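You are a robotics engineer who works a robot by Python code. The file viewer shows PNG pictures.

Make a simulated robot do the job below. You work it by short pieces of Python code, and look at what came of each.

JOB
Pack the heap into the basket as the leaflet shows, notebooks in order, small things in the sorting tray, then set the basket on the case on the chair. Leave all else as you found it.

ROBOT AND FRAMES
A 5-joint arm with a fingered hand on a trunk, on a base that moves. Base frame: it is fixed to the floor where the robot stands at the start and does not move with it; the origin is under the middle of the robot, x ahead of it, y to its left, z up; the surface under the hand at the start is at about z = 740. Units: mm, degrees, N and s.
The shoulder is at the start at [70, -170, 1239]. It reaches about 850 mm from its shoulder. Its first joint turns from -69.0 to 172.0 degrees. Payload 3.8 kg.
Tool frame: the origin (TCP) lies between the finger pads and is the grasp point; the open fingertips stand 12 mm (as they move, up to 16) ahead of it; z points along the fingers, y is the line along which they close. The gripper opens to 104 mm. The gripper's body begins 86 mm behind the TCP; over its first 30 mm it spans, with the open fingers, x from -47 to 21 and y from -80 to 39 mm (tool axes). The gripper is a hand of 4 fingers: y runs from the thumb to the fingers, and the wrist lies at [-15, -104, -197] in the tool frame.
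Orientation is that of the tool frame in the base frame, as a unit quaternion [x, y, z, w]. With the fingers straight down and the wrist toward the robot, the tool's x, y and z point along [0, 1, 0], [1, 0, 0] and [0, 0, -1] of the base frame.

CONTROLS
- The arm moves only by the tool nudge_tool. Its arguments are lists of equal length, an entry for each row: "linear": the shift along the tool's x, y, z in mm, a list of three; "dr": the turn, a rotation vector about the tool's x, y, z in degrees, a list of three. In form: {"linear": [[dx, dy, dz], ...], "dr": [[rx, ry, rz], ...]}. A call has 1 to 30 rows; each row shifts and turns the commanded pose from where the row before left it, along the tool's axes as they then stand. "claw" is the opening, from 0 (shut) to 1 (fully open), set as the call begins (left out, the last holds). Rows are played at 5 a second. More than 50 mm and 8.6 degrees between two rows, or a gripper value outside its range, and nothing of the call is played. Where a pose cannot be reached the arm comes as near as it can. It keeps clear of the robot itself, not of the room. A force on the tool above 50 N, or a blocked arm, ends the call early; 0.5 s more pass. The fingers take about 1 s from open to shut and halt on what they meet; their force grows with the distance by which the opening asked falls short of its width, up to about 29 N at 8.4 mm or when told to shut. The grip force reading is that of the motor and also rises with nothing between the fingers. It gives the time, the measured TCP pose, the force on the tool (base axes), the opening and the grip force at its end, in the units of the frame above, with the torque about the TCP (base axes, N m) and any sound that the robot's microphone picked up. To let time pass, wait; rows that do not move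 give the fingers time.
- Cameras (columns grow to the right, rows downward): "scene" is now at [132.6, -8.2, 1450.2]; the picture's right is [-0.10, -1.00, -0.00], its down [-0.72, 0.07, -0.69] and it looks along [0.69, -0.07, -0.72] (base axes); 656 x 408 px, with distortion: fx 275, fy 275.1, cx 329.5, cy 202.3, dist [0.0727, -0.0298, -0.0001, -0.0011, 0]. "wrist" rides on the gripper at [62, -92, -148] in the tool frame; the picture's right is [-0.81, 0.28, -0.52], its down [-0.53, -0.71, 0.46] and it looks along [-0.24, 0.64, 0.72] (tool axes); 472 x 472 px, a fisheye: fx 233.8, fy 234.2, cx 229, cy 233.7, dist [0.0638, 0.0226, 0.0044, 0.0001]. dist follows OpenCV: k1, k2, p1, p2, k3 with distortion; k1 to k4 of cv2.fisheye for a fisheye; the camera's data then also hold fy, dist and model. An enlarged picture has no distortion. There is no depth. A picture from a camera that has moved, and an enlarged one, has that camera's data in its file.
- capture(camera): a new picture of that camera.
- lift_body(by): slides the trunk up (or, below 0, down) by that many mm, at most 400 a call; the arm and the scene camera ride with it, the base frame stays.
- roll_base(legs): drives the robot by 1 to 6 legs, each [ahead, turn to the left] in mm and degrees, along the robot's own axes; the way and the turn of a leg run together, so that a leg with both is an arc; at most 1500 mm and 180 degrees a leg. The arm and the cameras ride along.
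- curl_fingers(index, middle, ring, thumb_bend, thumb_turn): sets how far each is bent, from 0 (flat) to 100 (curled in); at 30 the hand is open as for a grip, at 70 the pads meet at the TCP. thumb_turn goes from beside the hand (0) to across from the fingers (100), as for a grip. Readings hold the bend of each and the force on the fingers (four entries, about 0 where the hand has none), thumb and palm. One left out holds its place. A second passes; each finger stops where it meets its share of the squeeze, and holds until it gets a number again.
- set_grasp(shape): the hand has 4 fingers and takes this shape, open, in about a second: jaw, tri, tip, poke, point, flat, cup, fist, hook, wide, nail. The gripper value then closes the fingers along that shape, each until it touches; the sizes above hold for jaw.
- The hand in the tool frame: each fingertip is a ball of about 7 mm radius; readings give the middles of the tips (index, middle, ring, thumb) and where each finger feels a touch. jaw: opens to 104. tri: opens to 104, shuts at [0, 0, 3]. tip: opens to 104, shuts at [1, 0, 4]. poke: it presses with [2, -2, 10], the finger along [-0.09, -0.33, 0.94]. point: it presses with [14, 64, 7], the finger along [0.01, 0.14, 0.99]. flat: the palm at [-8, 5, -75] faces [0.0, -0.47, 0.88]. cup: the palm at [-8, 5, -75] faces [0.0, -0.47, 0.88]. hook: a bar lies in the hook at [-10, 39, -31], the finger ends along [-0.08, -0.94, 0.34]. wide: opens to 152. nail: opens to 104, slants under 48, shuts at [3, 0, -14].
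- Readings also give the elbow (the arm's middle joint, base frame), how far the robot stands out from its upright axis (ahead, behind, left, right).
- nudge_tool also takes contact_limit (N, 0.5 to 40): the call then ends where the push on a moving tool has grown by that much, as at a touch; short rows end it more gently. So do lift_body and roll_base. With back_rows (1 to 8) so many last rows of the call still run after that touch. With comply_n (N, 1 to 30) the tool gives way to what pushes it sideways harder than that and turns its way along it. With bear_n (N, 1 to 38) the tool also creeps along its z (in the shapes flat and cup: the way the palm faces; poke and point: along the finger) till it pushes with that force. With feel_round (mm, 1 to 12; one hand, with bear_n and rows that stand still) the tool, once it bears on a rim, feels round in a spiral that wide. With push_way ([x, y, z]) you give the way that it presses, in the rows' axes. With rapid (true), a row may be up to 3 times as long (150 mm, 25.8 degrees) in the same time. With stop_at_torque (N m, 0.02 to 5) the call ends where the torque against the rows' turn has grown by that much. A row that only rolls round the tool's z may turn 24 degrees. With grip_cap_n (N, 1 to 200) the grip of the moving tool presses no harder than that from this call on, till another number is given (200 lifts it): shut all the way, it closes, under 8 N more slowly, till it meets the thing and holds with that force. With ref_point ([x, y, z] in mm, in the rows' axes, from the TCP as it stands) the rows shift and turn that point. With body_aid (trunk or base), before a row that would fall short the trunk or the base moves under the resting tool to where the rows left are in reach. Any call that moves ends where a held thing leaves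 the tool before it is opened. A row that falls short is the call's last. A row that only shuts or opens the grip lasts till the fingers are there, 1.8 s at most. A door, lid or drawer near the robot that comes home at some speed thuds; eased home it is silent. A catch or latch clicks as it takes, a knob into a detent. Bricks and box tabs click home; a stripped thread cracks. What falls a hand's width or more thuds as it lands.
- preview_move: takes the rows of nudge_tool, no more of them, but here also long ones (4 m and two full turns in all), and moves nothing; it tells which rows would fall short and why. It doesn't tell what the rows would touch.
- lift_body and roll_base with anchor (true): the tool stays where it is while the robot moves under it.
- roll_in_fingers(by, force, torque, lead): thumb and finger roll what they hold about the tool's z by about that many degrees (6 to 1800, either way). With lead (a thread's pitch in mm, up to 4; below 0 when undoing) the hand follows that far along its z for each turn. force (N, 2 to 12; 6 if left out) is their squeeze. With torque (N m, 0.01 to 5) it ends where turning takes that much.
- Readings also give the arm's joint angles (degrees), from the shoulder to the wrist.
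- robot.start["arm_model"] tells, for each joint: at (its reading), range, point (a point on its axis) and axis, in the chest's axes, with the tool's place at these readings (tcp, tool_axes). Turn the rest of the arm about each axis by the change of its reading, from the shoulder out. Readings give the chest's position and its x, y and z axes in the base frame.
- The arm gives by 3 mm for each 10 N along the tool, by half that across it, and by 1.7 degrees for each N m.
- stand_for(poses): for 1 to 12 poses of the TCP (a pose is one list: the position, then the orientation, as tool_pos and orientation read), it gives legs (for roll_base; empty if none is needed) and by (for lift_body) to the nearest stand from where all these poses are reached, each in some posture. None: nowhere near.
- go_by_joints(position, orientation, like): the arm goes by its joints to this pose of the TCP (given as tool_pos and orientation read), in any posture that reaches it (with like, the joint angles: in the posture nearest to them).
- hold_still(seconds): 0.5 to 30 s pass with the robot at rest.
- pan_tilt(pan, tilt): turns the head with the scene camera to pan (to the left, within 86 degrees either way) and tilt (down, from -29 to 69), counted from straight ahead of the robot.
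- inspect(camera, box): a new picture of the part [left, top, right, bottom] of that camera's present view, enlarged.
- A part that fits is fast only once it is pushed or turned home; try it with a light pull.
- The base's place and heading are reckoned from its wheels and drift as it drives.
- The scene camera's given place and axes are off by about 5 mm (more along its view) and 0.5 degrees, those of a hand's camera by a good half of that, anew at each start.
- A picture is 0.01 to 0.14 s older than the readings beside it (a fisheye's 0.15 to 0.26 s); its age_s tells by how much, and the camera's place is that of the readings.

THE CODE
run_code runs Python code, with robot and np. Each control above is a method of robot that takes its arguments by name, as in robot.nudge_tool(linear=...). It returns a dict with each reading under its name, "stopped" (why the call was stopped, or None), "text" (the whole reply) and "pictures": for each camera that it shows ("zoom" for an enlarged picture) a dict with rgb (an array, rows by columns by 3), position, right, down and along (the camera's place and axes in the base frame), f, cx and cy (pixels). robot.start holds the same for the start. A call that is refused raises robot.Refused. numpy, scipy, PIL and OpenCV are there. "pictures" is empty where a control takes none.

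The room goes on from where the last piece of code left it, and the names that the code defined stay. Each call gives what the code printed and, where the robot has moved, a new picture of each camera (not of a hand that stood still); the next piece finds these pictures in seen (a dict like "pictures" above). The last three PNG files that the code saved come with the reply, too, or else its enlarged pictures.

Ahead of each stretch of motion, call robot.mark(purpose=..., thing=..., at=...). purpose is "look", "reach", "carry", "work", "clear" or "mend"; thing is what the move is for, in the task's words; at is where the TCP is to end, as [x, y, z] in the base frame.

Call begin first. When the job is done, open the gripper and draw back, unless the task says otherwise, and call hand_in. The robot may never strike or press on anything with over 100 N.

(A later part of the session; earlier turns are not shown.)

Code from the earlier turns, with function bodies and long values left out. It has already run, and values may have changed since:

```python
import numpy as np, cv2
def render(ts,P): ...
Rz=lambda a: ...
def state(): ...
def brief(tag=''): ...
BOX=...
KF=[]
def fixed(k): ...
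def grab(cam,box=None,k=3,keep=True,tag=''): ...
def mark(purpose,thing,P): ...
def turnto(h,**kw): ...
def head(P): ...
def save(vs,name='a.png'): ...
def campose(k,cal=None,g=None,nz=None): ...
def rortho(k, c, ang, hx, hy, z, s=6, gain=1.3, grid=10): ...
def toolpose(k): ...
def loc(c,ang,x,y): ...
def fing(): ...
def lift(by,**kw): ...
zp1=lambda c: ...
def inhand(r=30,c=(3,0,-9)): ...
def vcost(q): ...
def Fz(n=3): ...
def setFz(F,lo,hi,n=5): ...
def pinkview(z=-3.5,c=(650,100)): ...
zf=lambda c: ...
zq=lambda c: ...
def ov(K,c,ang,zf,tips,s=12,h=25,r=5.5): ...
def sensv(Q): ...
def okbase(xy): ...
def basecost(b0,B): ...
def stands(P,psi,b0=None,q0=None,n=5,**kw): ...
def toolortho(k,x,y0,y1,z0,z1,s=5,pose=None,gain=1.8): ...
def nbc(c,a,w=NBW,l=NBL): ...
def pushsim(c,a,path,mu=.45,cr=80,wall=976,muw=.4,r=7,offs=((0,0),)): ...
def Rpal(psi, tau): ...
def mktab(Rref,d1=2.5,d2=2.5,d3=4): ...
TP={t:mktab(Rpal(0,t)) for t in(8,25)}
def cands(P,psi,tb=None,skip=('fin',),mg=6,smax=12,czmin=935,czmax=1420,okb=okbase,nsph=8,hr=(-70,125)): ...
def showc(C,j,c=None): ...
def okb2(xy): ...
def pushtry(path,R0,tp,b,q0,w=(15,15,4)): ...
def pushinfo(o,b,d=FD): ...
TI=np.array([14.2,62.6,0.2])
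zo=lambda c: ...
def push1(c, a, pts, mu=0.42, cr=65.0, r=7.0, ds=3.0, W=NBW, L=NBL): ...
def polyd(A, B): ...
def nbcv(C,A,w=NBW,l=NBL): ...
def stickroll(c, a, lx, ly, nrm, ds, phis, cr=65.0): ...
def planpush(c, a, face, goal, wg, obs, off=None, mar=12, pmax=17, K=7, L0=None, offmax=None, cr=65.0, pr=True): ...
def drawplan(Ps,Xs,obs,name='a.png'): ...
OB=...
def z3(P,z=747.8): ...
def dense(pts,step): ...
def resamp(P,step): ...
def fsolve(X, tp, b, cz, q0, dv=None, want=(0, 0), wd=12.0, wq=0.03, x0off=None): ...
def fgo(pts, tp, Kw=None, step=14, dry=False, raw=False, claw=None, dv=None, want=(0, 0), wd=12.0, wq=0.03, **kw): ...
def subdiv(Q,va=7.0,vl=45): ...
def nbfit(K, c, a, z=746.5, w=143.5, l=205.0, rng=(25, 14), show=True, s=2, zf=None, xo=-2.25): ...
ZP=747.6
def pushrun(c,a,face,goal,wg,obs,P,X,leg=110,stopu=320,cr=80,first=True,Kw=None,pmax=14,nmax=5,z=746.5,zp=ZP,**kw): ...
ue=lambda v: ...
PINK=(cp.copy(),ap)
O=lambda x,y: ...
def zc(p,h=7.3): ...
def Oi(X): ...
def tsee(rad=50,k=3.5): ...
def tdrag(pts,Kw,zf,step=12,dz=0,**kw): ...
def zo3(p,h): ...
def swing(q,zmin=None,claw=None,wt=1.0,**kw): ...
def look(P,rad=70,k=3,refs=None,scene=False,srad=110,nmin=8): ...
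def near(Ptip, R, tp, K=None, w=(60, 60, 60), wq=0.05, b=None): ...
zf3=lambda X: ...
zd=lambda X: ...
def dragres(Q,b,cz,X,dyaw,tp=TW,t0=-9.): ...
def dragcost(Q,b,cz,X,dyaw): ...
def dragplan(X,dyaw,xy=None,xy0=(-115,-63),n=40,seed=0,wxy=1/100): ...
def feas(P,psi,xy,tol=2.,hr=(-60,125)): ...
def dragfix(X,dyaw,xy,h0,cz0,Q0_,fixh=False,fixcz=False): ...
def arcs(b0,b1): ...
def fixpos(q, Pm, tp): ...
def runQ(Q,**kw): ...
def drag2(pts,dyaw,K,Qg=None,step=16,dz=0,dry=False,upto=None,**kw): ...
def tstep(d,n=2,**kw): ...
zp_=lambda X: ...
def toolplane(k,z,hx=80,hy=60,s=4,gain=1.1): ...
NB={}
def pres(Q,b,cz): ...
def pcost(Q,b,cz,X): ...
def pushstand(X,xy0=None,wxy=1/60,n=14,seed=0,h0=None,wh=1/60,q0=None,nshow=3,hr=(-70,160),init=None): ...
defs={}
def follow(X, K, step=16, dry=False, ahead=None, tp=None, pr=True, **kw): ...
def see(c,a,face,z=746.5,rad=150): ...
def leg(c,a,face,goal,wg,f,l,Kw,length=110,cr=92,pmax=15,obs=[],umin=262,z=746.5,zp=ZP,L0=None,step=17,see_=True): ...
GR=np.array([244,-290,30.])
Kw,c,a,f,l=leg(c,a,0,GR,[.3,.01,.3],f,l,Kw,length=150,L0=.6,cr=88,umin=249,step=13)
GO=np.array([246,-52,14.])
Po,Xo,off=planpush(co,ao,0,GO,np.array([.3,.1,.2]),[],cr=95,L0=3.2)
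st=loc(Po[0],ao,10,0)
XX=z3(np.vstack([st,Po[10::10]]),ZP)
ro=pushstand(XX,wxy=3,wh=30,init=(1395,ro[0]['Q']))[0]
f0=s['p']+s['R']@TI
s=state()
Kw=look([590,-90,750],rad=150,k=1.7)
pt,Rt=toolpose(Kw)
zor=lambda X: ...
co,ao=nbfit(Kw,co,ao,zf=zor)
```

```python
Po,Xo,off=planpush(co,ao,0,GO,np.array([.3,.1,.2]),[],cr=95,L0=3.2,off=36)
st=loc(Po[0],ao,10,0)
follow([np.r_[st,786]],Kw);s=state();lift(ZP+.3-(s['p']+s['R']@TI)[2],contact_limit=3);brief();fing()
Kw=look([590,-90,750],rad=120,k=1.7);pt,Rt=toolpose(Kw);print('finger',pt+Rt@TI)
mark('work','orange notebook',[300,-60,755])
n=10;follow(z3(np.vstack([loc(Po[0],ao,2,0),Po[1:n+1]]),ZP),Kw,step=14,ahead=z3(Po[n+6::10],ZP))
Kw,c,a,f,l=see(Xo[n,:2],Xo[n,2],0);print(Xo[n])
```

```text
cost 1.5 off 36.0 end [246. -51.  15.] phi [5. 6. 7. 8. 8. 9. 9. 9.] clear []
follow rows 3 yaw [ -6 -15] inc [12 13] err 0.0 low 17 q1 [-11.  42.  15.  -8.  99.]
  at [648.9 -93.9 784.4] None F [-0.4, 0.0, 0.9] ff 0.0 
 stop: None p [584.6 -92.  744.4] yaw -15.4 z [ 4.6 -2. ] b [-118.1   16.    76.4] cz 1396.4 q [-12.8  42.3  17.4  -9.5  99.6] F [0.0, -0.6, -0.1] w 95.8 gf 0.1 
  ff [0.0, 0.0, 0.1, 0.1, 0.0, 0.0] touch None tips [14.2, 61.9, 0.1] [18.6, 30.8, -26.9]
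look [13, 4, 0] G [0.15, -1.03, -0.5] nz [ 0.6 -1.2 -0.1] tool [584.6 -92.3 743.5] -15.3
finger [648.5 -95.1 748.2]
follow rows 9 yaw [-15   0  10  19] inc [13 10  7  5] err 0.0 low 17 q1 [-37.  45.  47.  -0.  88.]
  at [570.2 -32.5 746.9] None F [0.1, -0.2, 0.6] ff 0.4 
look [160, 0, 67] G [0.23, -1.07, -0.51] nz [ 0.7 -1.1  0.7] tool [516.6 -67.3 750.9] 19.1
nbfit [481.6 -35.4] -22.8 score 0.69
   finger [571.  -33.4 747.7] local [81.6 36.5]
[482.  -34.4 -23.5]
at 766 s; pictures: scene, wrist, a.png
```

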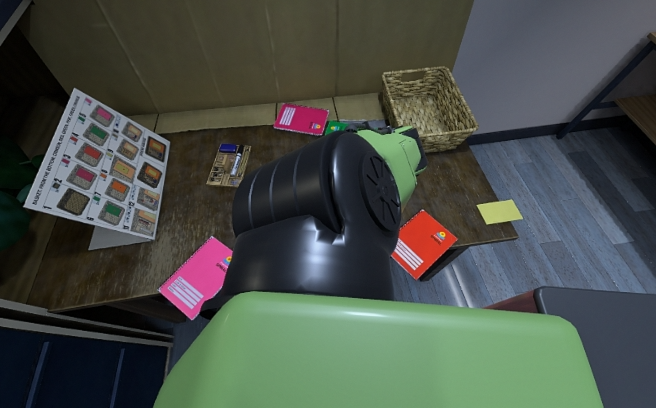

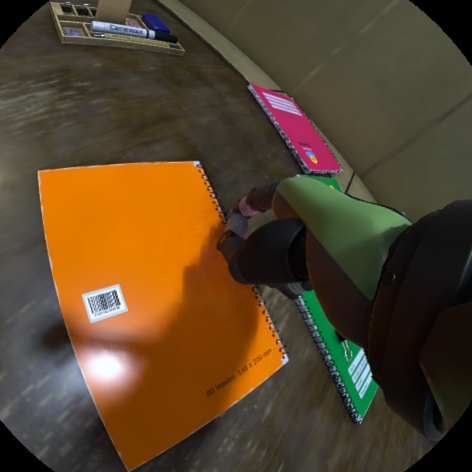

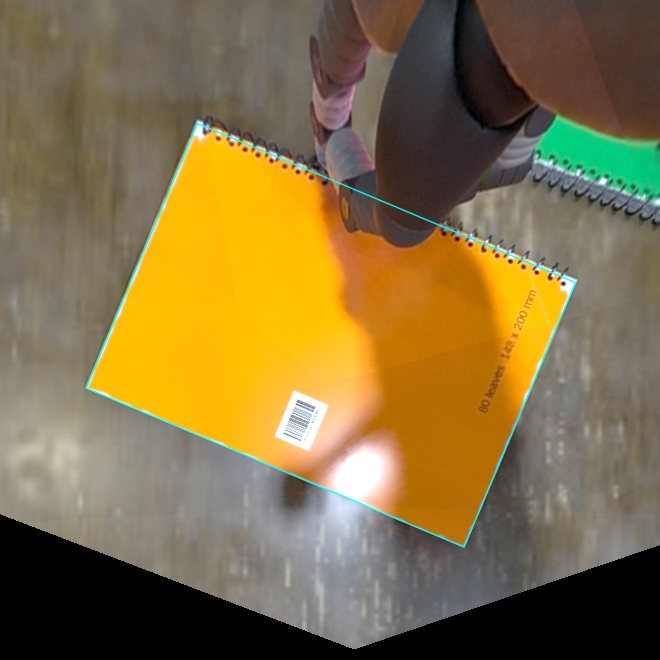

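```python
GO=np.array([246,-48,14.])
Kw,c,a,f,l=leg(c,a,0,GO,[.3,.1,.2],f,l,Kw,length=200,L0=2.4,cr=95,umin=312,step=20)
print(polyd(nbcv(c[None],np.array([a])),OB['red']))
```

```text
cost 1.2 off 36.5 end [246. -50.  15.] phi [10. 10. 10. 10.  9.  8.  7.  5.] clear []
follow rows 11 yaw [19 27 36 45 54 62] inc [6 3 2 0 0 1] err 0.0 low 22 q1 [-53.  43.  71.   9.  55.]
  at [387.9  10.  748. ] None F [0.2, 0.3, -0.3] ff 0.4 
look [477, 177, 315] G [0.23, -1.17, -0.5] nz [ 0.1 -0.6  0.1] tool [370.8 -52.3 756.9] 62.1
nbfit [313.5 -39.8] 9.5 score 0.74
   finger [387.3   9.1 748.1] local [80.9 36.1]
   pred [309.7 -33.6   3.2]
[16.7]
at 769 s; pictures: scene, wrist, a.png
```

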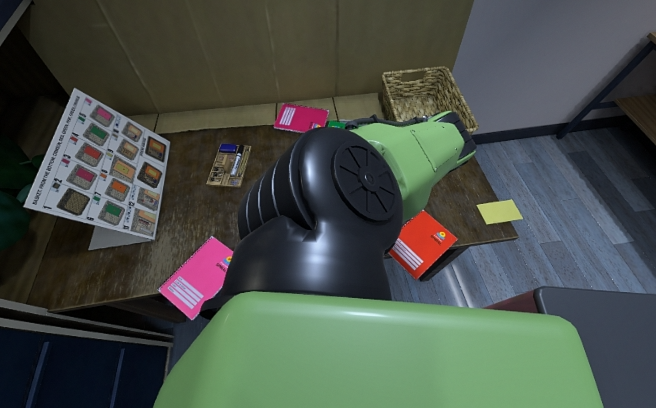

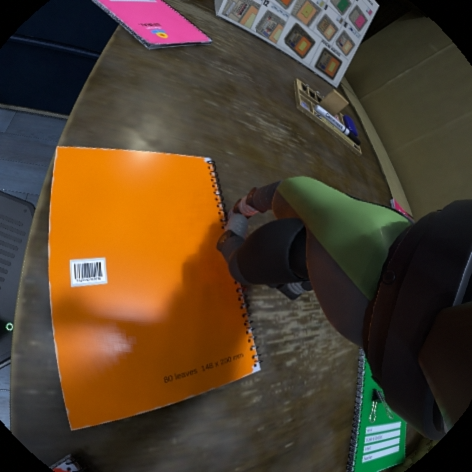

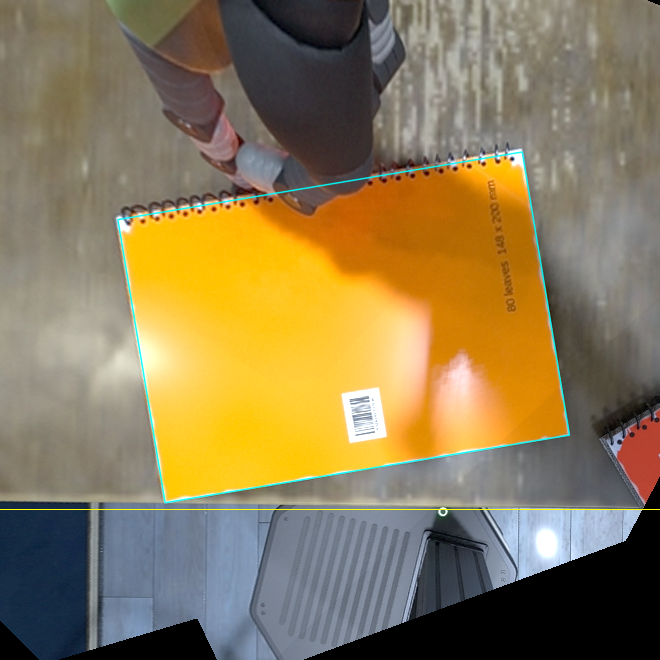

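```python
GO=np.array([247,-42,9.])
Po,Xo,off=planpush(c,a,0,GO,np.array([.3,.15,.2]),[],cr=90,L0=.7,pmax=14)
print(np.round(Po[::10]).tolist(),np.round(Xo[::10]).tolist())
X=np.vstack([loc(f,a,5,-3),loc(Po[0],a,5,3),Po[2::2]])
follow(z3(X,ZP),Kw,step=14)
Kw,c,a,f,l=see(Xo[-1,:2],Xo[-1,2],0);print(polyd(nbcv(c[None],np.array([a])),OB['red']))
```

```text
cost 0.2 off -9.2 end [247. -44.   8.] phi [-4. -4. -5. -5. -5. -6. -6. -5.] clear []
[[395.0, -36.0], [378.0, -38.0], [362.0, -39.0], [345.0, -40.0], [329.0, -41.0]] [[313.0, -40.0, 9.0], [297.0, -41.0, 9.0], [280.0, -42.0, 9.0], [264.0, -43.0, 9.0], [247.0, -44.0, 8.0]]
follow rows 10 yaw [62 64 70 74] inc [0 1 2 6] err 0.0 low 21 q1 [-55.  37.  61.  28.  39.]
  at [328.3 -43.2 747.5] None F [0.1, 0.3, -0.3] ff 0.4 
look [248, 79, 123] G [0.23, -1.08, -0.51] nz [-0.2  0.4  0.9] tool [ 325.4 -107.4  750.4] 74.1
nbfit [247.1 -44.6] 6.3 score 0.77
   finger [329.  -43.4 747.7] local [81.5 -7.8]
[23.3]
at 772 s; pictures: scene, wrist, a.png
```

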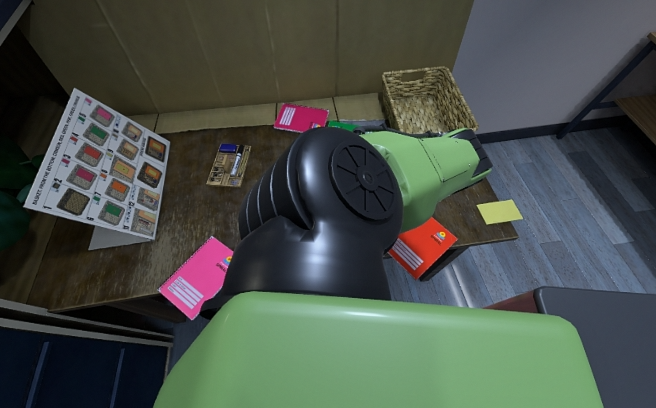

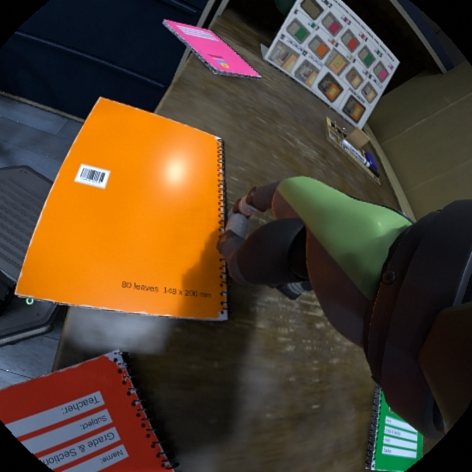

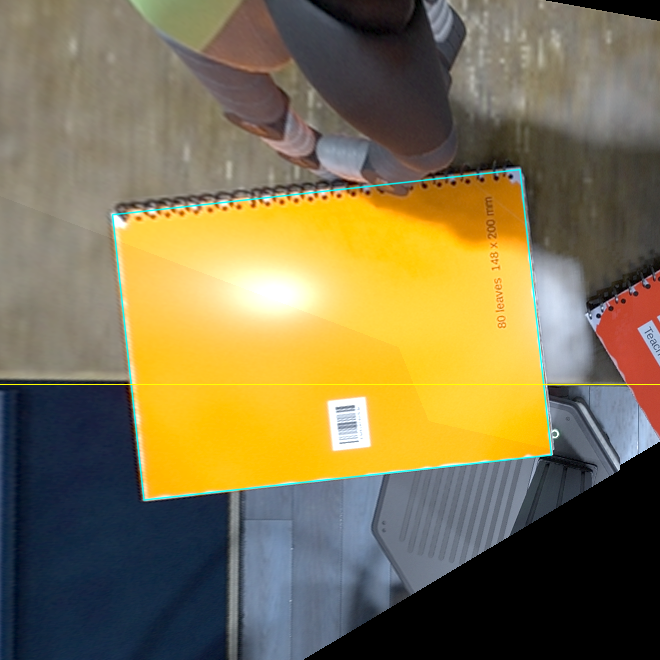

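```python
NB['orange']=(c,a);OB['orange']=nbc(c,a);print(np.round(OB['orange']).tolist(),np.round(OB['red']).tolist())
KL=list(KF.values()) if isinstance(KF,dict) else list(KF)
s=state();vs=[]
for k in KL[-16:]:
    if k['tag']!='w': continue
    im=rortho(k,s['b'][:2],0,300,300,250,s=.6,grid=100);fr=(im.sum(-1)>0).mean();print(k['i'],np.round(campose(k)[0]),round(fr,2))
    if fr>.4: cv2.putText(im,str(k['i']),(20,30),0,.6,(255,255,0),1);vs.append(im)
Kc=grab('wrist',None,2,keep=False)
save(vs[-4:]+[rortho(Kc,s['b'][:2],0,300,300,250,s=.6,grid=100)])
```

```text
[[309.0, 65.0], [332.0, -138.0], [185.0, -155.0], [162.0, 49.0]] [[258.0, -170.0], [363.0, -346.0], [235.0, -422.0], [131.0, -246.0]]
147 [ 372. -110.  945.] 0.28
149 [ 372. -110.  945.] 0.28
150 [ 373. -110.  928.] 0.26
151 [ 312. -179.  926.] 0.29
152 [ 200. -262.  921.] 0.46
153 [159. -59. 925.] 0.84
154 [215. -88. 915.] 0.74
155 [ 274. -165.  917.] 0.62
156 [ 271. -242.  927.] 0.55
157 [ 249. -273.  935.] 0.64
158 [484. -20. 926.] 0.01
159 [501.  -3. 884.] 0.01
160 [414. -34. 903.] 0.15
161 [280. -86. 916.] 0.63
162 [ 244. -174.  905.] 0.61
at 772 s; pictures: a.png
```

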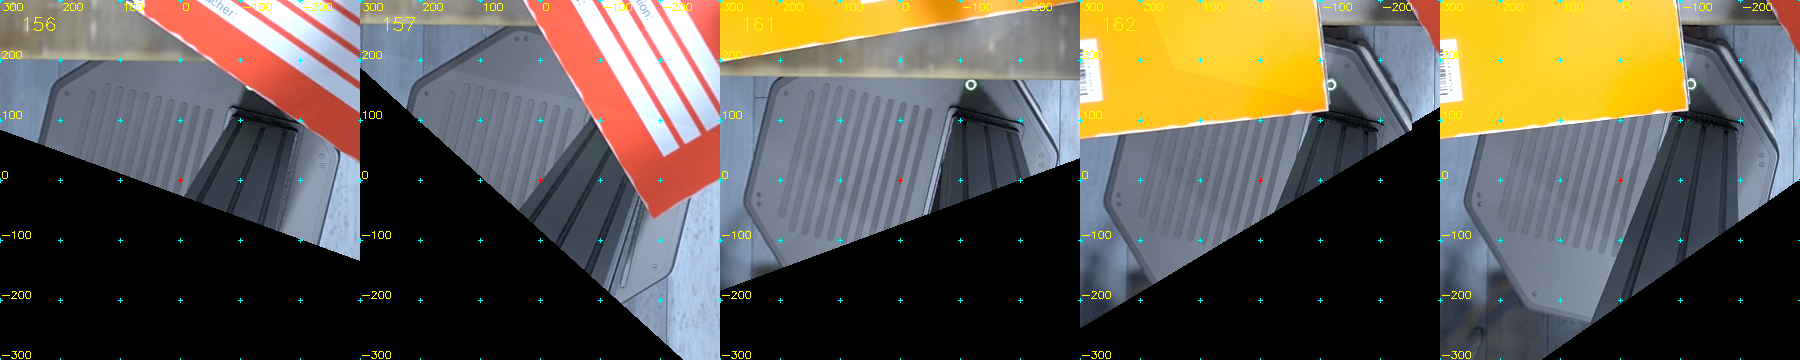

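```python
def side(k,y,s_=1.0):
    b=state()['b'];u,v=np.meshgrid(np.arange(int(450*s_)),np.arange(int(750*s_)))
    P=np.dstack([-300+u/s_,np.full(u.shape,float(y)),900-v/s_])@Rz(b[2]).T+[b[0],b[1],0]
    im=(255*np.clip(render(fixed(k),P)/255.*2,0,1)**0.7).astype(np.uint8).copy()
    for x in range(-300,150,50):
        cv2.putText(im,'%d'%x,(int((x+300)*s_),10),0,.35,(255,255,0),1)
        for z in range(200,900,100): cv2.drawMarker(im,(int((x+300)*s_),int((900-z)*s_)),(0,255,255),cv2.MARKER_CROSS,5,1);cv2.putText(im,'%d'%z,(1,int((900-z)*s_)),0,.35,(255,255,0),1)
    return im
kk={k['i']:k for k in KL}
save([side(k,-120) for k in (kk[153],kk[156],kk[157],Kc)])
```

```text
at 772 s; pictures: a.png
```

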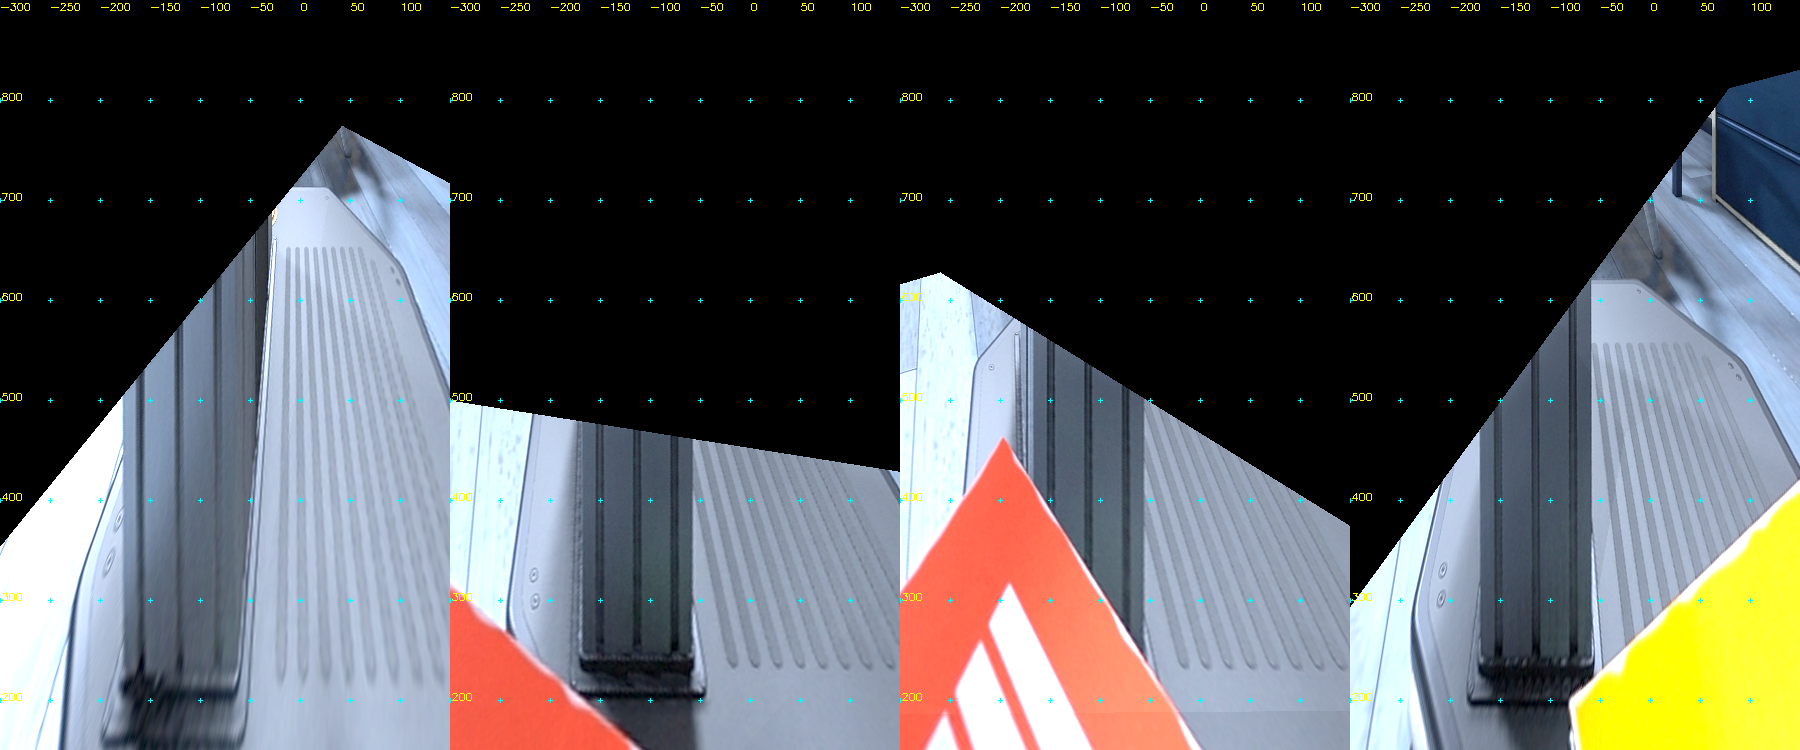

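```python
COL=np.array([[-55,135],[-55,-135],[-172,-135],[-172,135.]])
DESK=np.array([[1000,790],[1000,-623],[213,-623],[230.5,790.]])
OB['pad']=nbc((309.7,-603.5),0,76,127)
def colpoly(B):
    B=np.atleast_2d(B);c,s=np.cos(np.radians(B[:,2]))[:,None],np.sin(np.radians(B[:,2]))[:,None]
    return np.stack([B[:,:1]+c*COL[:,0]-s*COL[:,1],B[:,1:2]+s*COL[:,0]+c*COL[:,1]],-1)
def colclear(B,names=()):
    A=colpoly(B);d=polyd(A,DESK)
    for k in names: d=np.minimum(d,polyd(A,OB[k]))
    return d
def okb3(xy):
    x,y=xy[...,0],xy[...,1];dc=np.hypot(np.maximum(x+575,0),np.maximum(np.maximum(y-400,-105-y),0))
    return (x<=70)&(x>-450)&(y<390)&(y>-1100)&(np.hypot(x-300,y+550)>=400)&(np.hypot(x-305,y-757)>=420)&(dc>400)
def stands2(P,psi,tb,names=(),b0=None,q0=None,n=3,cm=20,wq=1/40,**kw):
    s=state();b0=s['b'] if b0 is None else np.array(b0,float);q0=s['q'] if q0 is None else np.array(q0,float)
    kw=dict(dict(okb=okb3,smax=1e9,hr=(-120,180)),**kw);C=cands(P,psi,tb=tb,**kw)
    if not len(C['B']): print('   none');return []
    cc=colclear(C['B'],names);c=C['own']+basecost(b0,C['B'])+np.abs(C['Q']-q0).max(1)*wq+np.maximum(0,50-cc)*.03;o=np.argsort(c);o=o[cc[o]>cm];out=[]
    while len(o) and len(out)<n:
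        j=o[0];out.append(j);print('   c%.1f b'%c[j],np.round(C['B'][j]).astype(int),'q',np.round(C['Q'][j]).astype(int),'cz%.0f mg%.0f s%.0f/%.0f cl%.0f col%.0f'%(C['cz'][j],C['mg'][j],min(C['s0'][j],999),min(C['s1'][j],999),C['cl'][j],cc[j]))
        o=o[(np.abs(C['Q'][o]-C['Q'][j]).max(1)>22)|(np.hypot(*(C['B'][o,:2]-C['B'][j,:2]).T)>90)]
    if not out: print('   none (column)')
    return [dict(b=C['B'][j],q=C['Q'][j],cz=C['cz'][j]) for j in out]
print(list(TP))
for psi in (-3,-18,12):
    print('lay',psi);stands2([785,-455,785],psi,TP[25],('red','orange','pink'),b0=[-100,-300,110],q0=[-20,45,80,-60,-70],n=4)
```

```text
[8, 25]
lay -3
   c13.8 b [  68 -878   85] q [  47   38   18  -58 -118] cz1232 mg16 s9/26 cl21 col320
   c15.8 b [ -19 -797   77] q [  57   40   14  -58 -132] cz1164 mg12 s11/29 cl21 col277
   c17.4 b [-117 -633   66] q [  74   48   26  -80 -155] cz950 mg17 s9/70 cl9 col230
   c17.5 b [ -78 -691   67] q [  64   40   10  -57 -144] cz1124 mg8 s12/27 cl21 col231
lay -18
   c15.5 b [ -96 -306   32] q [  67   30   14  -58 -155] cz1109 mg12 s19/40 cl21 col277
   c16.0 b [  58 -892   95] q [  54   50   14  -70 -109] cz1138 mg12 s10/41 cl21 col311
   c16.1 b [-100 -536   60] q [  62   42   10  -57 -137] cz1135 mg8 s11/25 cl21 col224
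   c16.3 b [-126 -326   44] q [  77   45   26  -80 -160] cz935 mg12 s8/57 cl5 col285
lay 12
   c15.0 b [ -67 -386  110] q [110 128  30 -84 146] cz947 mg20 s8/53 cl4 col96
   c16.6 b [  68 -938   83] q [  54   35   18  -57 -135] cz1184 mg16 s13/32 cl21 col385
   c18.0 b [  23 -851   72] q [  54   30   18  -54 -142] cz1201 mg16 s16/30 cl21 col330
   c18.2 b [  11 -261   90] q [-58  50  22  31 -60] cz1264 mg8 s7/15 cl21 col23
at 772 s; pictures: none, as the robot has not moved
```

```python
bb=BOX.pop('basket')
for psi in (-18,-3,12,25):
    print('lay',psi);stands2([615,-455,785],psi,TP[25],('red','orange','pink'),b0=[-120,-400,120],q0=[-20,45,80,-60,-70],n=4,mg=10)
print('pinches')
for nm,P_,psi,obs in [('crim',[190,150,743],46,('red','orange','pink')),('red',[203,-310,743],31,('red','orange','pink')),('orange',[203,-50,743],6,('orange',)),('pink',[207,376,743],46,('orange','pink')),('green',[200,150,743],0,('orange','pink'))]:
    print(nm);stands2(P_,psi,TP[8],obs,b0=[-120,-250,92],q0=[-58,42,20,36,-55],n=3,mg=10,wq=1/80)
BOX['basket']=bb
```

```text
lay -18
   c9.5 b [ -87 -850   88] q [  44   40   18  -64 -102] cz1238 mg16 s7/26 cl166 col289
   c9.8 b [-157 -723   75] q [  44   38   18  -58 -112] cz1250 mg16 s8/24 cl166 col254
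   c10.0 b [-222 -570   59] q [  50   35   18  -55 -127] cz1224 mg16 s11/27 cl166 col347
   c10.2 b [-116 -392   44] q [  27   25   26  -38 -127] cz1395 mg24 s23/25 cl166 col276
lay -3
   c8.5 b [  -6 -111   68] q [-50  45  42   9 -73] cz1372 mg16 s7/17 cl166 col42
   c8.5 b [-47 -92  78] q [-50  42  18  29 -66] cz1322 mg16 s7/12 cl166 col70
   c8.7 b [   39 -1018   103] q [  44   40   18  -64 -102] cz1238 mg16 s7/26 cl166 col417
   c10.2 b [ -62 -914   90] q [  44   38   18  -58 -112] cz1250 mg16 s8/24 cl166 col345
lay 12
   c6.4 b [-118 -409  109] q [-50  38  18  22 -56] cz1344 mg16 s12/11 cl166 col148
   c7.2 b [-122 -284   91] q [-53  45  26  23 -65] cz1323 mg13 s7/13 cl166 col147
   c7.6 b [ -96 -185   83] q [-50  45  18  33 -73] cz1310 mg16 s6/13 cl166 col97
   c7.7 b [ -49 -205   71] q [-53  50  50   8 -79] cz1355 mg13 s6/13 cl166 col89
lay 25
   c4.1 b [-121 -396   96] q [-50  45  30  21 -73] cz1345 mg16 s6/12 cl166 col183
   c7.3 b [ -76 -215   77] q [-50  48  30  30 -88] cz1333 mg16 s5/12 cl166 col102
   c8.6 b [-101 -509  104] q [-53  45  42   7 -65] cz1363 mg13 s8/18 cl166 col142
   c9.1 b [ -54 -303   77] q [-50  48  50  10 -88] cz1373 mg16 s5/14 cl166 col129
pinches
crim
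   c5.8 b [-118 -369  117] q [-23  50 122 -93 -86] cz1112 mg22 s6/22 cl93 col135
   c5.9 b [-115 -350  127] q [-43  58 118 -84 -61] cz1166 mg23 s6/18 cl147 col111
   c6.4 b [-114 -436  136] q [-33  50  90 -67 -65] cz1243 mg33 s5/22 cl158 col112
red
   c7.3 b [-132  -13   26] q [ -50   35   78   19 -149] cz1329 mg16 s5/25 cl169 col204
   c7.5 b [-128   70   31] q [ -46   35   50   41 -145] cz1349 mg20 s6/24 cl169 col268
   c7.7 b [-134  158   36] q [ -40   38   18   66 -139] cz1305 mg16 s6/18 cl169 col264
orange
   c7.0 b [-108 -528  128] q [ -16   38   90 -100  -56] cz1240 mg15 s6/22 cl165 col110
   c7.4 b [-110 -621  129] q [  0  40  74 -96 -65] cz1218 mg19 s5/22 cl168 col117
   c7.7 b [-107 -665  136] q [  7  40  46 -78 -64] cz1272 mg37 s6/14 cl185 col118
pink
   c3.7 b [-117 -247  128] q [-18  48  86 -68 -83] cz1219 mg47 s4/24 cl145 col122
   c5.5 b [-125 -160  117] q [-23  50 114 -85 -86] cz1140 mg30 s6/22 cl114 col144
   c5.5 b [-116 -254  149] q [-30  45  58 -45 -60] cz1317 mg36 s9/25 cl145 col106
green
   c5.7 b [-115 -256  131] q [-23  32  86 -95 -44] cz1297 mg20 s9/25 cl182 col117
   c6.2 b [-119 -378  128] q [ -3  38  74 -97 -59] cz1243 mg18 s6/22 cl179 col122
   c6.6 b [-115 -455  133] q [ 10  40  50 -86 -64] cz1247 mg29 s5/15 cl187 col114
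at 772 s; pictures: none, as the robot has not moved
```

```python
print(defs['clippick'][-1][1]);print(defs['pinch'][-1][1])
src=defs['pushstand'][0][1].replace('pres(','fpose(').replace("max(0,x[0]-46),max(0,440-np.hypot(x[0]-300,x[1]+550))","max(0,x[0]-60),max(0,410-np.hypot(x[0]-300,x[1]+550)),max(0,25-colclear(x[:3],STG)[0])")
exec(src);STG=['red','orange','pink']
cc,ac=NB['crim'];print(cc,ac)
P1,X1,o1=planpush(cc,ac,0,np.array([690,105,-58.]),np.array([.1,.1,.3]),[OB['tray']],cr=95,L0=2.)
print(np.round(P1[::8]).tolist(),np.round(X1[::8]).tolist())
P2,X2,o2=planpush(X1[-1,:2],X1[-1,2],90,np.array([252,172,-138.]),np.array([.3,.3,.3]),[OB['orange'],OB['pink']],cr=95,L0=4.8)
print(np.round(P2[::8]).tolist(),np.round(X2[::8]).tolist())
drawplan([P1,P2],[X1,X2],[OB[k] for k in('orange','gA','gB','pink','tray','red')])
```

```text
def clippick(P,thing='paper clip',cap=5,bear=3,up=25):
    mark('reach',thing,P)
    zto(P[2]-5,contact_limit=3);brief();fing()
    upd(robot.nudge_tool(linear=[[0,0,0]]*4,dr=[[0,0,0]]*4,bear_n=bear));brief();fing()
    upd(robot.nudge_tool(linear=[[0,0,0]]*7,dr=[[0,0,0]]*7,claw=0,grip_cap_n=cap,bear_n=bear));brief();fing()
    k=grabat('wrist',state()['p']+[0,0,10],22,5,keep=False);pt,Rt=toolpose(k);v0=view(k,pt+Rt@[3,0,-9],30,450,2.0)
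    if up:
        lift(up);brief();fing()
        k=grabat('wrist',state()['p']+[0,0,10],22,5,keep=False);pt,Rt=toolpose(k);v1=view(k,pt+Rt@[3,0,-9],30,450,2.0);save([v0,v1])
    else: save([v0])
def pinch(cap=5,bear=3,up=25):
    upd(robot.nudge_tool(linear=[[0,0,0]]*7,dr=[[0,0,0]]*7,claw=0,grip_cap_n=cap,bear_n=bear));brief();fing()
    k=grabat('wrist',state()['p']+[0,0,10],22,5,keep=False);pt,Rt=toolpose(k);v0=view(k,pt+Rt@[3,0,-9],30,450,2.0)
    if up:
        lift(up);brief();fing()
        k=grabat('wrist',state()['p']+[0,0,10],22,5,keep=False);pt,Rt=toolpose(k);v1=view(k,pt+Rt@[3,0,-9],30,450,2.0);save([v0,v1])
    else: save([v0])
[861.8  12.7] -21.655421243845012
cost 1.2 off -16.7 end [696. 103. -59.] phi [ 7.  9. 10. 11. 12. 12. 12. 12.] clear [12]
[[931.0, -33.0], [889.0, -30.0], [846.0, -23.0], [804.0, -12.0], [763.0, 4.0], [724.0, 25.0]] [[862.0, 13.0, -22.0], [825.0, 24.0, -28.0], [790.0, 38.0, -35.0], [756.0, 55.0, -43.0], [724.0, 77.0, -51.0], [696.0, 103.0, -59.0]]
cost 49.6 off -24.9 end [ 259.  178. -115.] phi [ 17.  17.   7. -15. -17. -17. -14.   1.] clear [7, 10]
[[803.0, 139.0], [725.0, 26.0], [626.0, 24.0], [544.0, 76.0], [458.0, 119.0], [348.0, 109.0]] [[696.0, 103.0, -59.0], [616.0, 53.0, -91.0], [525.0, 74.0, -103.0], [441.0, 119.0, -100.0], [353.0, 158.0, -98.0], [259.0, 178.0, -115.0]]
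at 772 s; pictures: a.png
```

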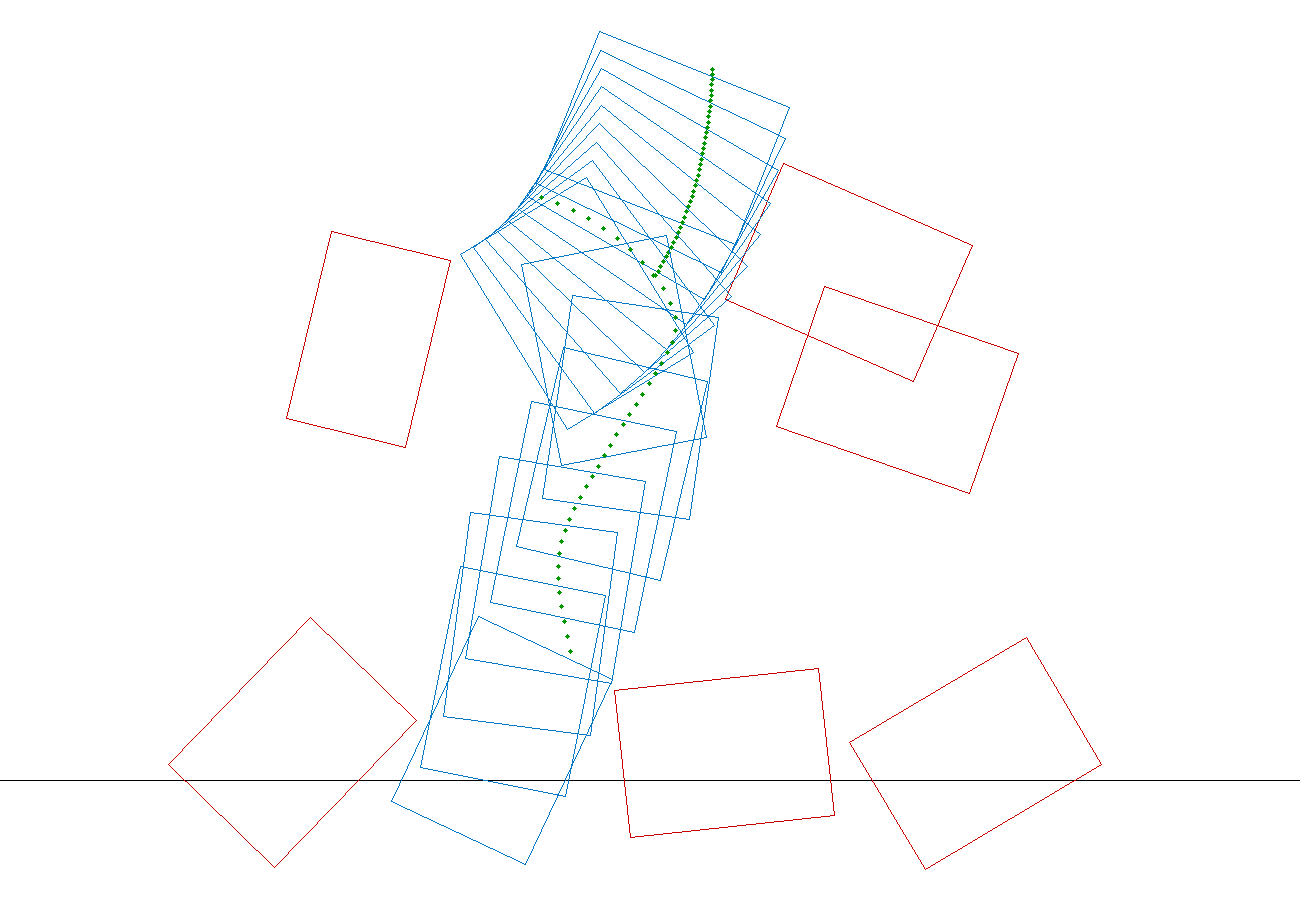

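```python
cp_,ap=np.array(PINK[0]),PINK[1]
Pa,Xa,oa=planpush(cp_,ap,180,np.array([302,490,40.]),np.array([.3,.3,.2]),[],cr=85,L0=1.1,pmax=23)
print(np.round(Pa[::10]).tolist(),np.round(Xa[::10]).tolist())
Pb,Xb,ob=planpush(Xa[-1,:2],Xa[-1,2],-90,np.array([254,540,36.]),np.array([.4,.1,.2]),[OB['leaf']],cr=85,L0=.7)
print(np.round(Pb[::10]).tolist(),np.round(Xb[::10]).tolist())
rp=pushstand(z3(np.vstack([Pa[::20],Pb[::20]]),ZP),wxy=3,wh=1/25,n=10)
drawplan([Pa,Pb],[Xa,Xb],[OB[k] for k in('orange','gA','gB','leaf','tray','red')])
```

```text
cost 2.3 off 25.2 end [304. 489.  45.] phi [17. 18. 19. 20. 20. 20. 21. 20.] clear []
[[219.0, 312.0], [232.0, 337.0], [243.0, 362.0], [253.0, 388.0], [264.0, 414.0]] [[257.0, 388.0, 46.0], [270.0, 413.0, 46.0], [281.0, 438.0, 46.0], [292.0, 464.0, 45.0], [304.0, 489.0, 45.0]]
cost 0.1 off -9.5 end [254. 541.  36.] phi [2. 2. 3. 3. 3. 4. 4. 4.] clear [36]
[[375.0, 405.0], [359.0, 415.0], [343.0, 425.0], [327.0, 436.0], [311.0, 447.0]] [[304.0, 489.0, 45.0], [291.0, 502.0, 43.0], [278.0, 514.0, 41.0], [266.0, 527.0, 39.0], [254.0, 541.0, 36.0]]
c2.2 b [-118.   16.  108.] cz1369 q0 [-54.  41. 101. -30.  68.] q1 [-35.  42.  84. -34.  80.] yaw [76 70 64 54 56 58] inc [4 1 3 5 5 5] r 410 err 0.0
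c2.4 b [-118.   16.   75.] cz1073 q0 [-55. 134.  99.  45.  46.] q1 [-51. 135.  98.  16.  99.] yaw [175 157 134 122 120 116] inc [8 1 3 3 1 2] r 503 err 0.0
c2.9 b [-118.   16.  108.] cz1329 q0 [-55.  42. 116. -55.  89.] q1 [-45.  53.  90. -25.  83.] yaw [54 62 67 62 67 70] inc [6 2 3 4 4 6] r 394 err 0.0
at 772 s; pictures: a.png
```

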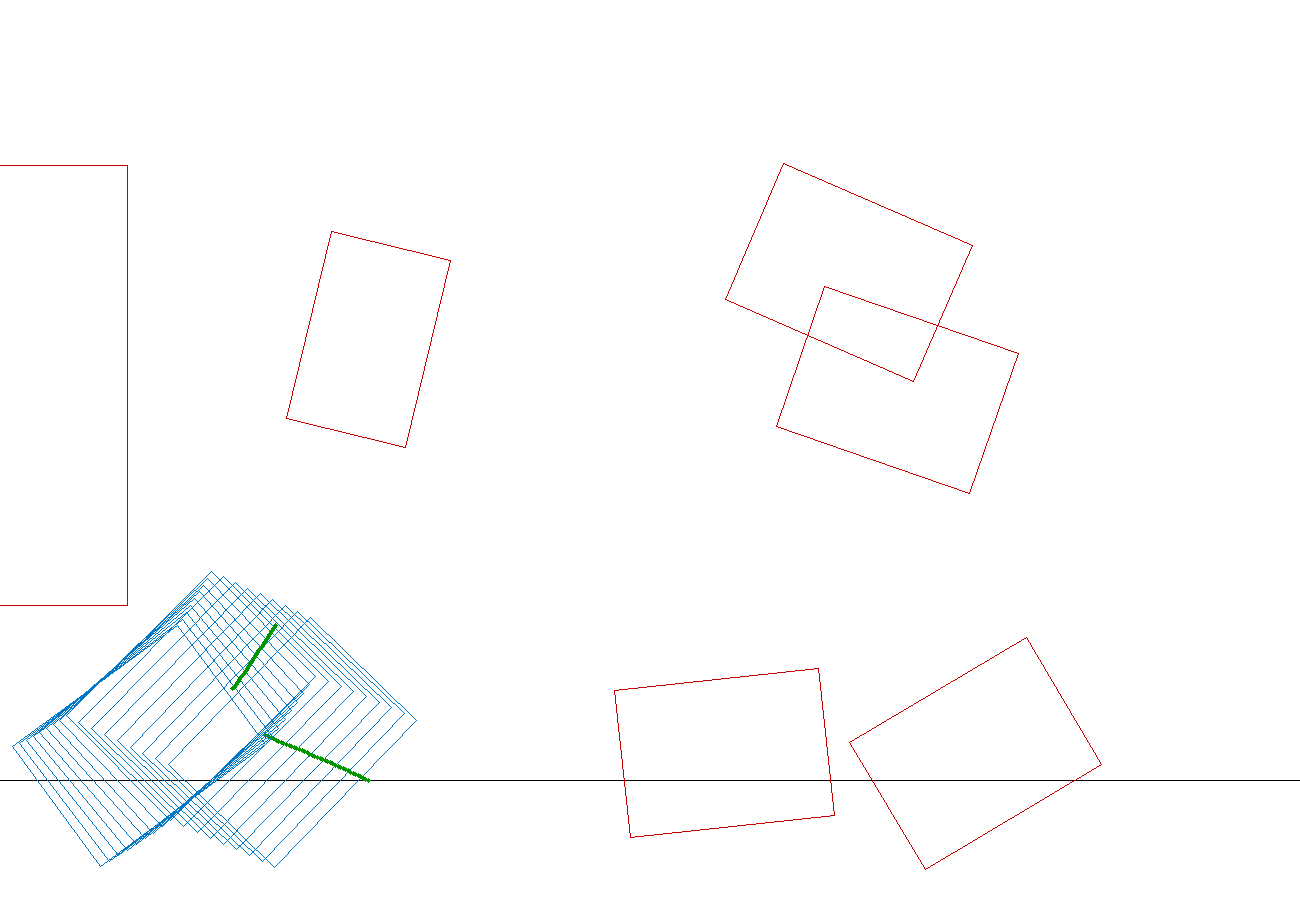

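```python
s=state();f0=s['p']+s['R']@TI
mark('reach','pink notebook',[212,305,ZP])
follow([np.r_[loc(f0,6,5,0),752],np.r_[loc(f0,6,8,0),778]],Kw,step=25)
turnto(107.5);s=state()
XX=z3(np.vstack([loc(Pa[0],ap,-12,0),Pa[20::20],Pb[::20]]),ZP)
rp=pushstand(XX,wxy=3,wh=30,init=(rp[0]['cz'],rp[0]['Q']))[0]
swing(rp['Q'][0],zmin=770);brief()
head([260,400,745]);Kw,Ks=look([300,380,745],rad=170,k=1.6,scene=True,srad=220);pt,Rt=toolpose(Kw);print('finger',pt+Rt@TI)
cp_,ap=nbfit(Kw,cp_,ap)
```

```text
follow rows 4 yaw [74 82] inc [ 6 11] err 0.0 low 18 q1 [-56.  40.  56.  41.  36.]
  at [335.5 -41.  778. ] None F [-0.5, 0.2, -0.2] ff 0.0 
c1.0 b [-118.   16.  108.] cz1420 q0 [-48.  32.  85. -14.  51.] q1 [-24.  34.  73. -39.  80.] yaw [86 75 63 47 45 45] inc [1 0 2 4 3 3] r 406 err 0.0
rows 13 z 734..839 tilt max 9 clear (-10, 'desk', 12)
 stop: None p [220.8 239.9 735.1] yaw 85.9 z [-1.3 -8.8] b [-118.1   16.1  108. ] cz 1396.5 q [-47.8  32.5  85.6 -14.   51.2] F [-0.1, -0.1, 0.6] w 95.7 gf 0.1 
look [32, 40, 61, 57, 12, 37] G [-0.46, -0.73, -1.21] nz [ 0.1  0.3 -0.2] tool [223.1 236.  735.1] 85.3
finger [214.  298.8 725.4]
nbfit [256.3 388. ] 45.4 score 0.42
at 779 s; pictures: scene, wrist, a.png
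```

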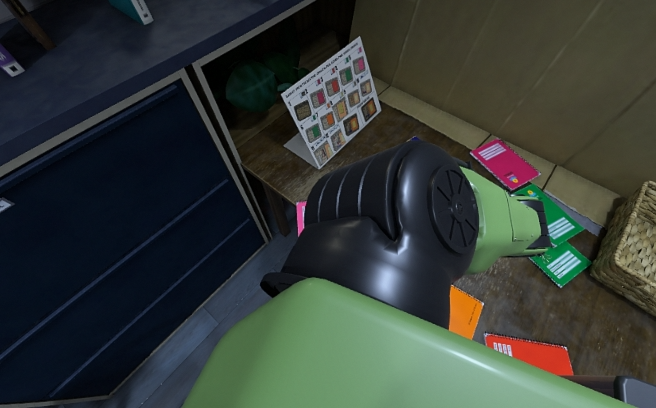

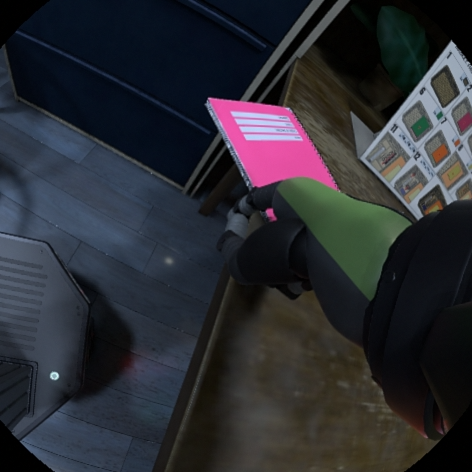

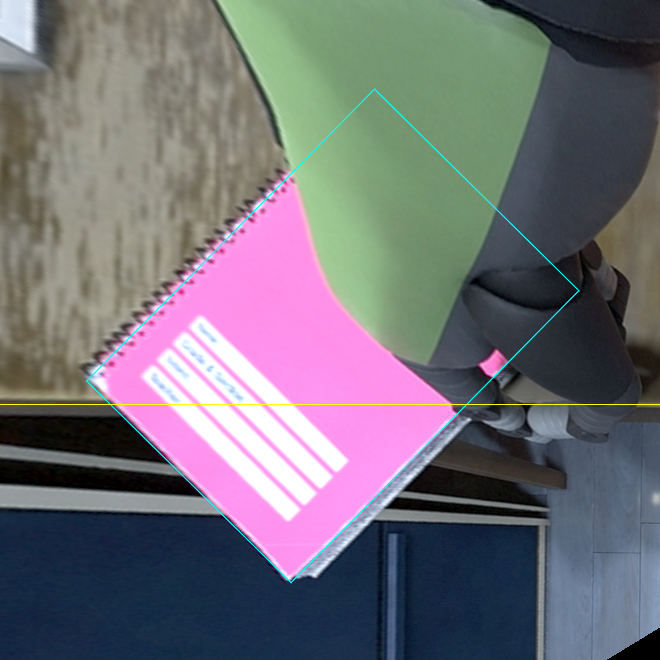

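```python
def hoverto(sol,hover=25,zmin=None,claw=None):
    # lift first if needed so that the arm ends at least `hover` above its working height
    s=state();need=sol['cz']+hover-s['cz']
    if need>3: lift(min(need,1486-s['cz']))
    return swing(sol['Q'][0] if 'Q' in sol else sol['q'],zmin=zmin,claw=claw)
s=state();lift(ZP+.3-(s['p']+s['R']@TI)[2],contact_limit=3)
Kw=look([300,380,745],rad=150,k=1.6)
Pa,Xa,oa=planpush(cp_,ap,180,np.array([296,472,42.]),np.array([.3,.3,.2]),[],cr=85,L0=1.,pmax=22)
mark('work','pink notebook',[260,340,755])
follow(z3(np.vstack([loc(Pa[0],ap,-4,0),Pa[2::2]]),ZP),Kw,step=15)
Kw,c,a,f,l=see(Xa[-1,:2],Xa[-1,2],180);print(Xa[-1])
```

```text
look [29, 50, 4] G [-0.62, -0.59, -1.19] nz [-0.3  0.2 -0. ] tool [223.2 236.1 756.6] 85.3
cost 1.7 off 24.0 end [298. 471.  45.] phi [16. 17. 17. 18. 18. 19. 19. 19.] clear []
follow rows 9 yaw [85 81 75 70] inc [1 0 1 2] err 0.0 low 24 q1 [-35.  34.  80. -25.  62.]
  at [259.2 396.8 747.5] None F [0.2, -0.4, -0.1] ff 0.7 
look [9, 0, 6] G [-0.65, -0.92, -1.18] nz [-0.2 -0.6  0.2] tool [251.  332.9 754.2] 69.5
nbfit [305.4 465.6] 46.0 score 0.40
   finger [259.5 396.2 746.8] local [81.9 15.1]
[297.7 471.1  45.5]
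at 783 s; pictures: scene, wrist, a.png
```

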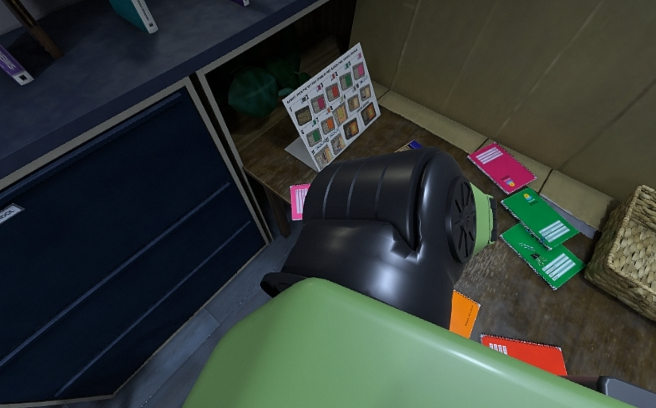

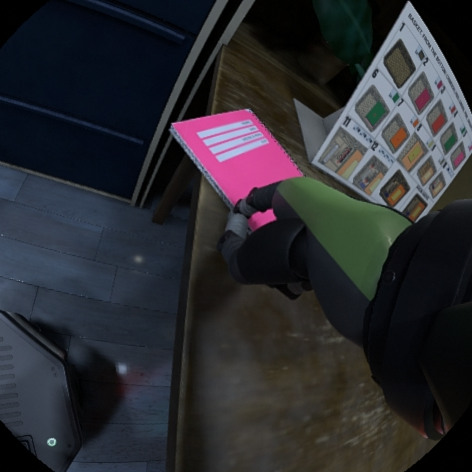

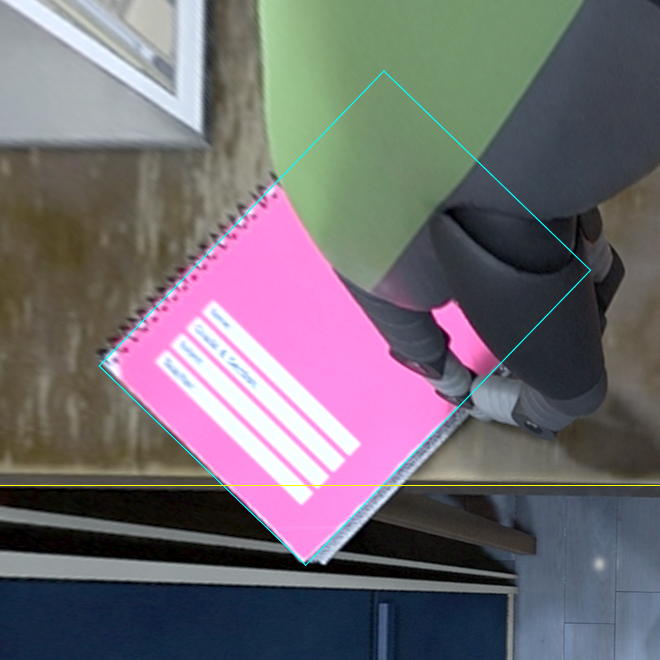

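```python
GP=np.array([254,520,36.])
Pb,Xb,ob=planpush(c,a,-90,GP,np.array([.4,.1,.2]),[OB['leaf']],cr=88,L0=.7)
st=loc(Pb[0],a-90,11,0)
follow([np.r_[loc(f,a,-5,0),752],np.r_[loc(f,a,-5,-15),765],np.r_[(f[:2]+st)/2,768],np.r_[st,764]],Kw,step=28)
Kw=look(np.r_[c,746.5],rad=150,k=1.6);c,a=nbfit(Kw,c,a);pt,Rt=toolpose(Kw);f=pt+Rt@TI;print(Rz(-(a-90))[:2,:2]@(f[:2]-c))
Pb,Xb,ob=planpush(c,a,-90,GP,np.array([.4,.1,.2]),[OB['leaf']],cr=88,L0=.7,off=ob)
follow(np.vstack([np.r_[loc(Pb[0],a-90,9,0),ZP+1],z3(Pb[:39:2],ZP)]),Kw,step=13)
Kw,c,a,f,l=see(Xb[38,:2],Xb[38,2],-90);print(Xb[38])
```

```text
cost 0.1 off -14.3 end [254. 520.  36.] phi [1. 1. 2. 2. 2. 2. 2. 2.] clear [51]
follow rows 7 yaw [69 67 61 56 50] inc [2 1 2 2 3] err 0.0 low 23 q1 [-39.  42.  73. -25.  87.]
  at [380.  372.  763.2] None F [-0.6, -0.1, 0.0] ff 0.0 
look [149, 120, 132] G [-0.91, -1.08, -1.21] nz [-0.3 -0.8  1.4] tool [351.1 314.6 770.9] 50.6
nbfit [306.1 465. ] 46.0 score 0.59
[117.8 -16. ]
cost 0.1 off -14.3 end [254. 521.  36.] phi [1. 1. 1. 2. 2. 2. 2. 2.] clear [51]
follow rows 11 yaw [51 45 46 47] inc [3 3 2 2] err 0.0 low 23 q1 [-28.  35.  76. -37.  80.]
  at [313.1 423.6 747.4] None F [0.1, -0.2, -0.2] ff 0.6 
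look [92, 80, 80] G [-0.83, -1.32, -1.25] nz [ 0.8 -1.3 -0.5] tool [280.2 367.1 754.7] 46.2
nbfit [257.9 516.4] 37.3 score 0.59
   finger [313.  421.8 747.5] local [108.6 -13.4]
[256.5 517.8  36.6]
at 788 s; pictures: scene, wrist, a.png
```

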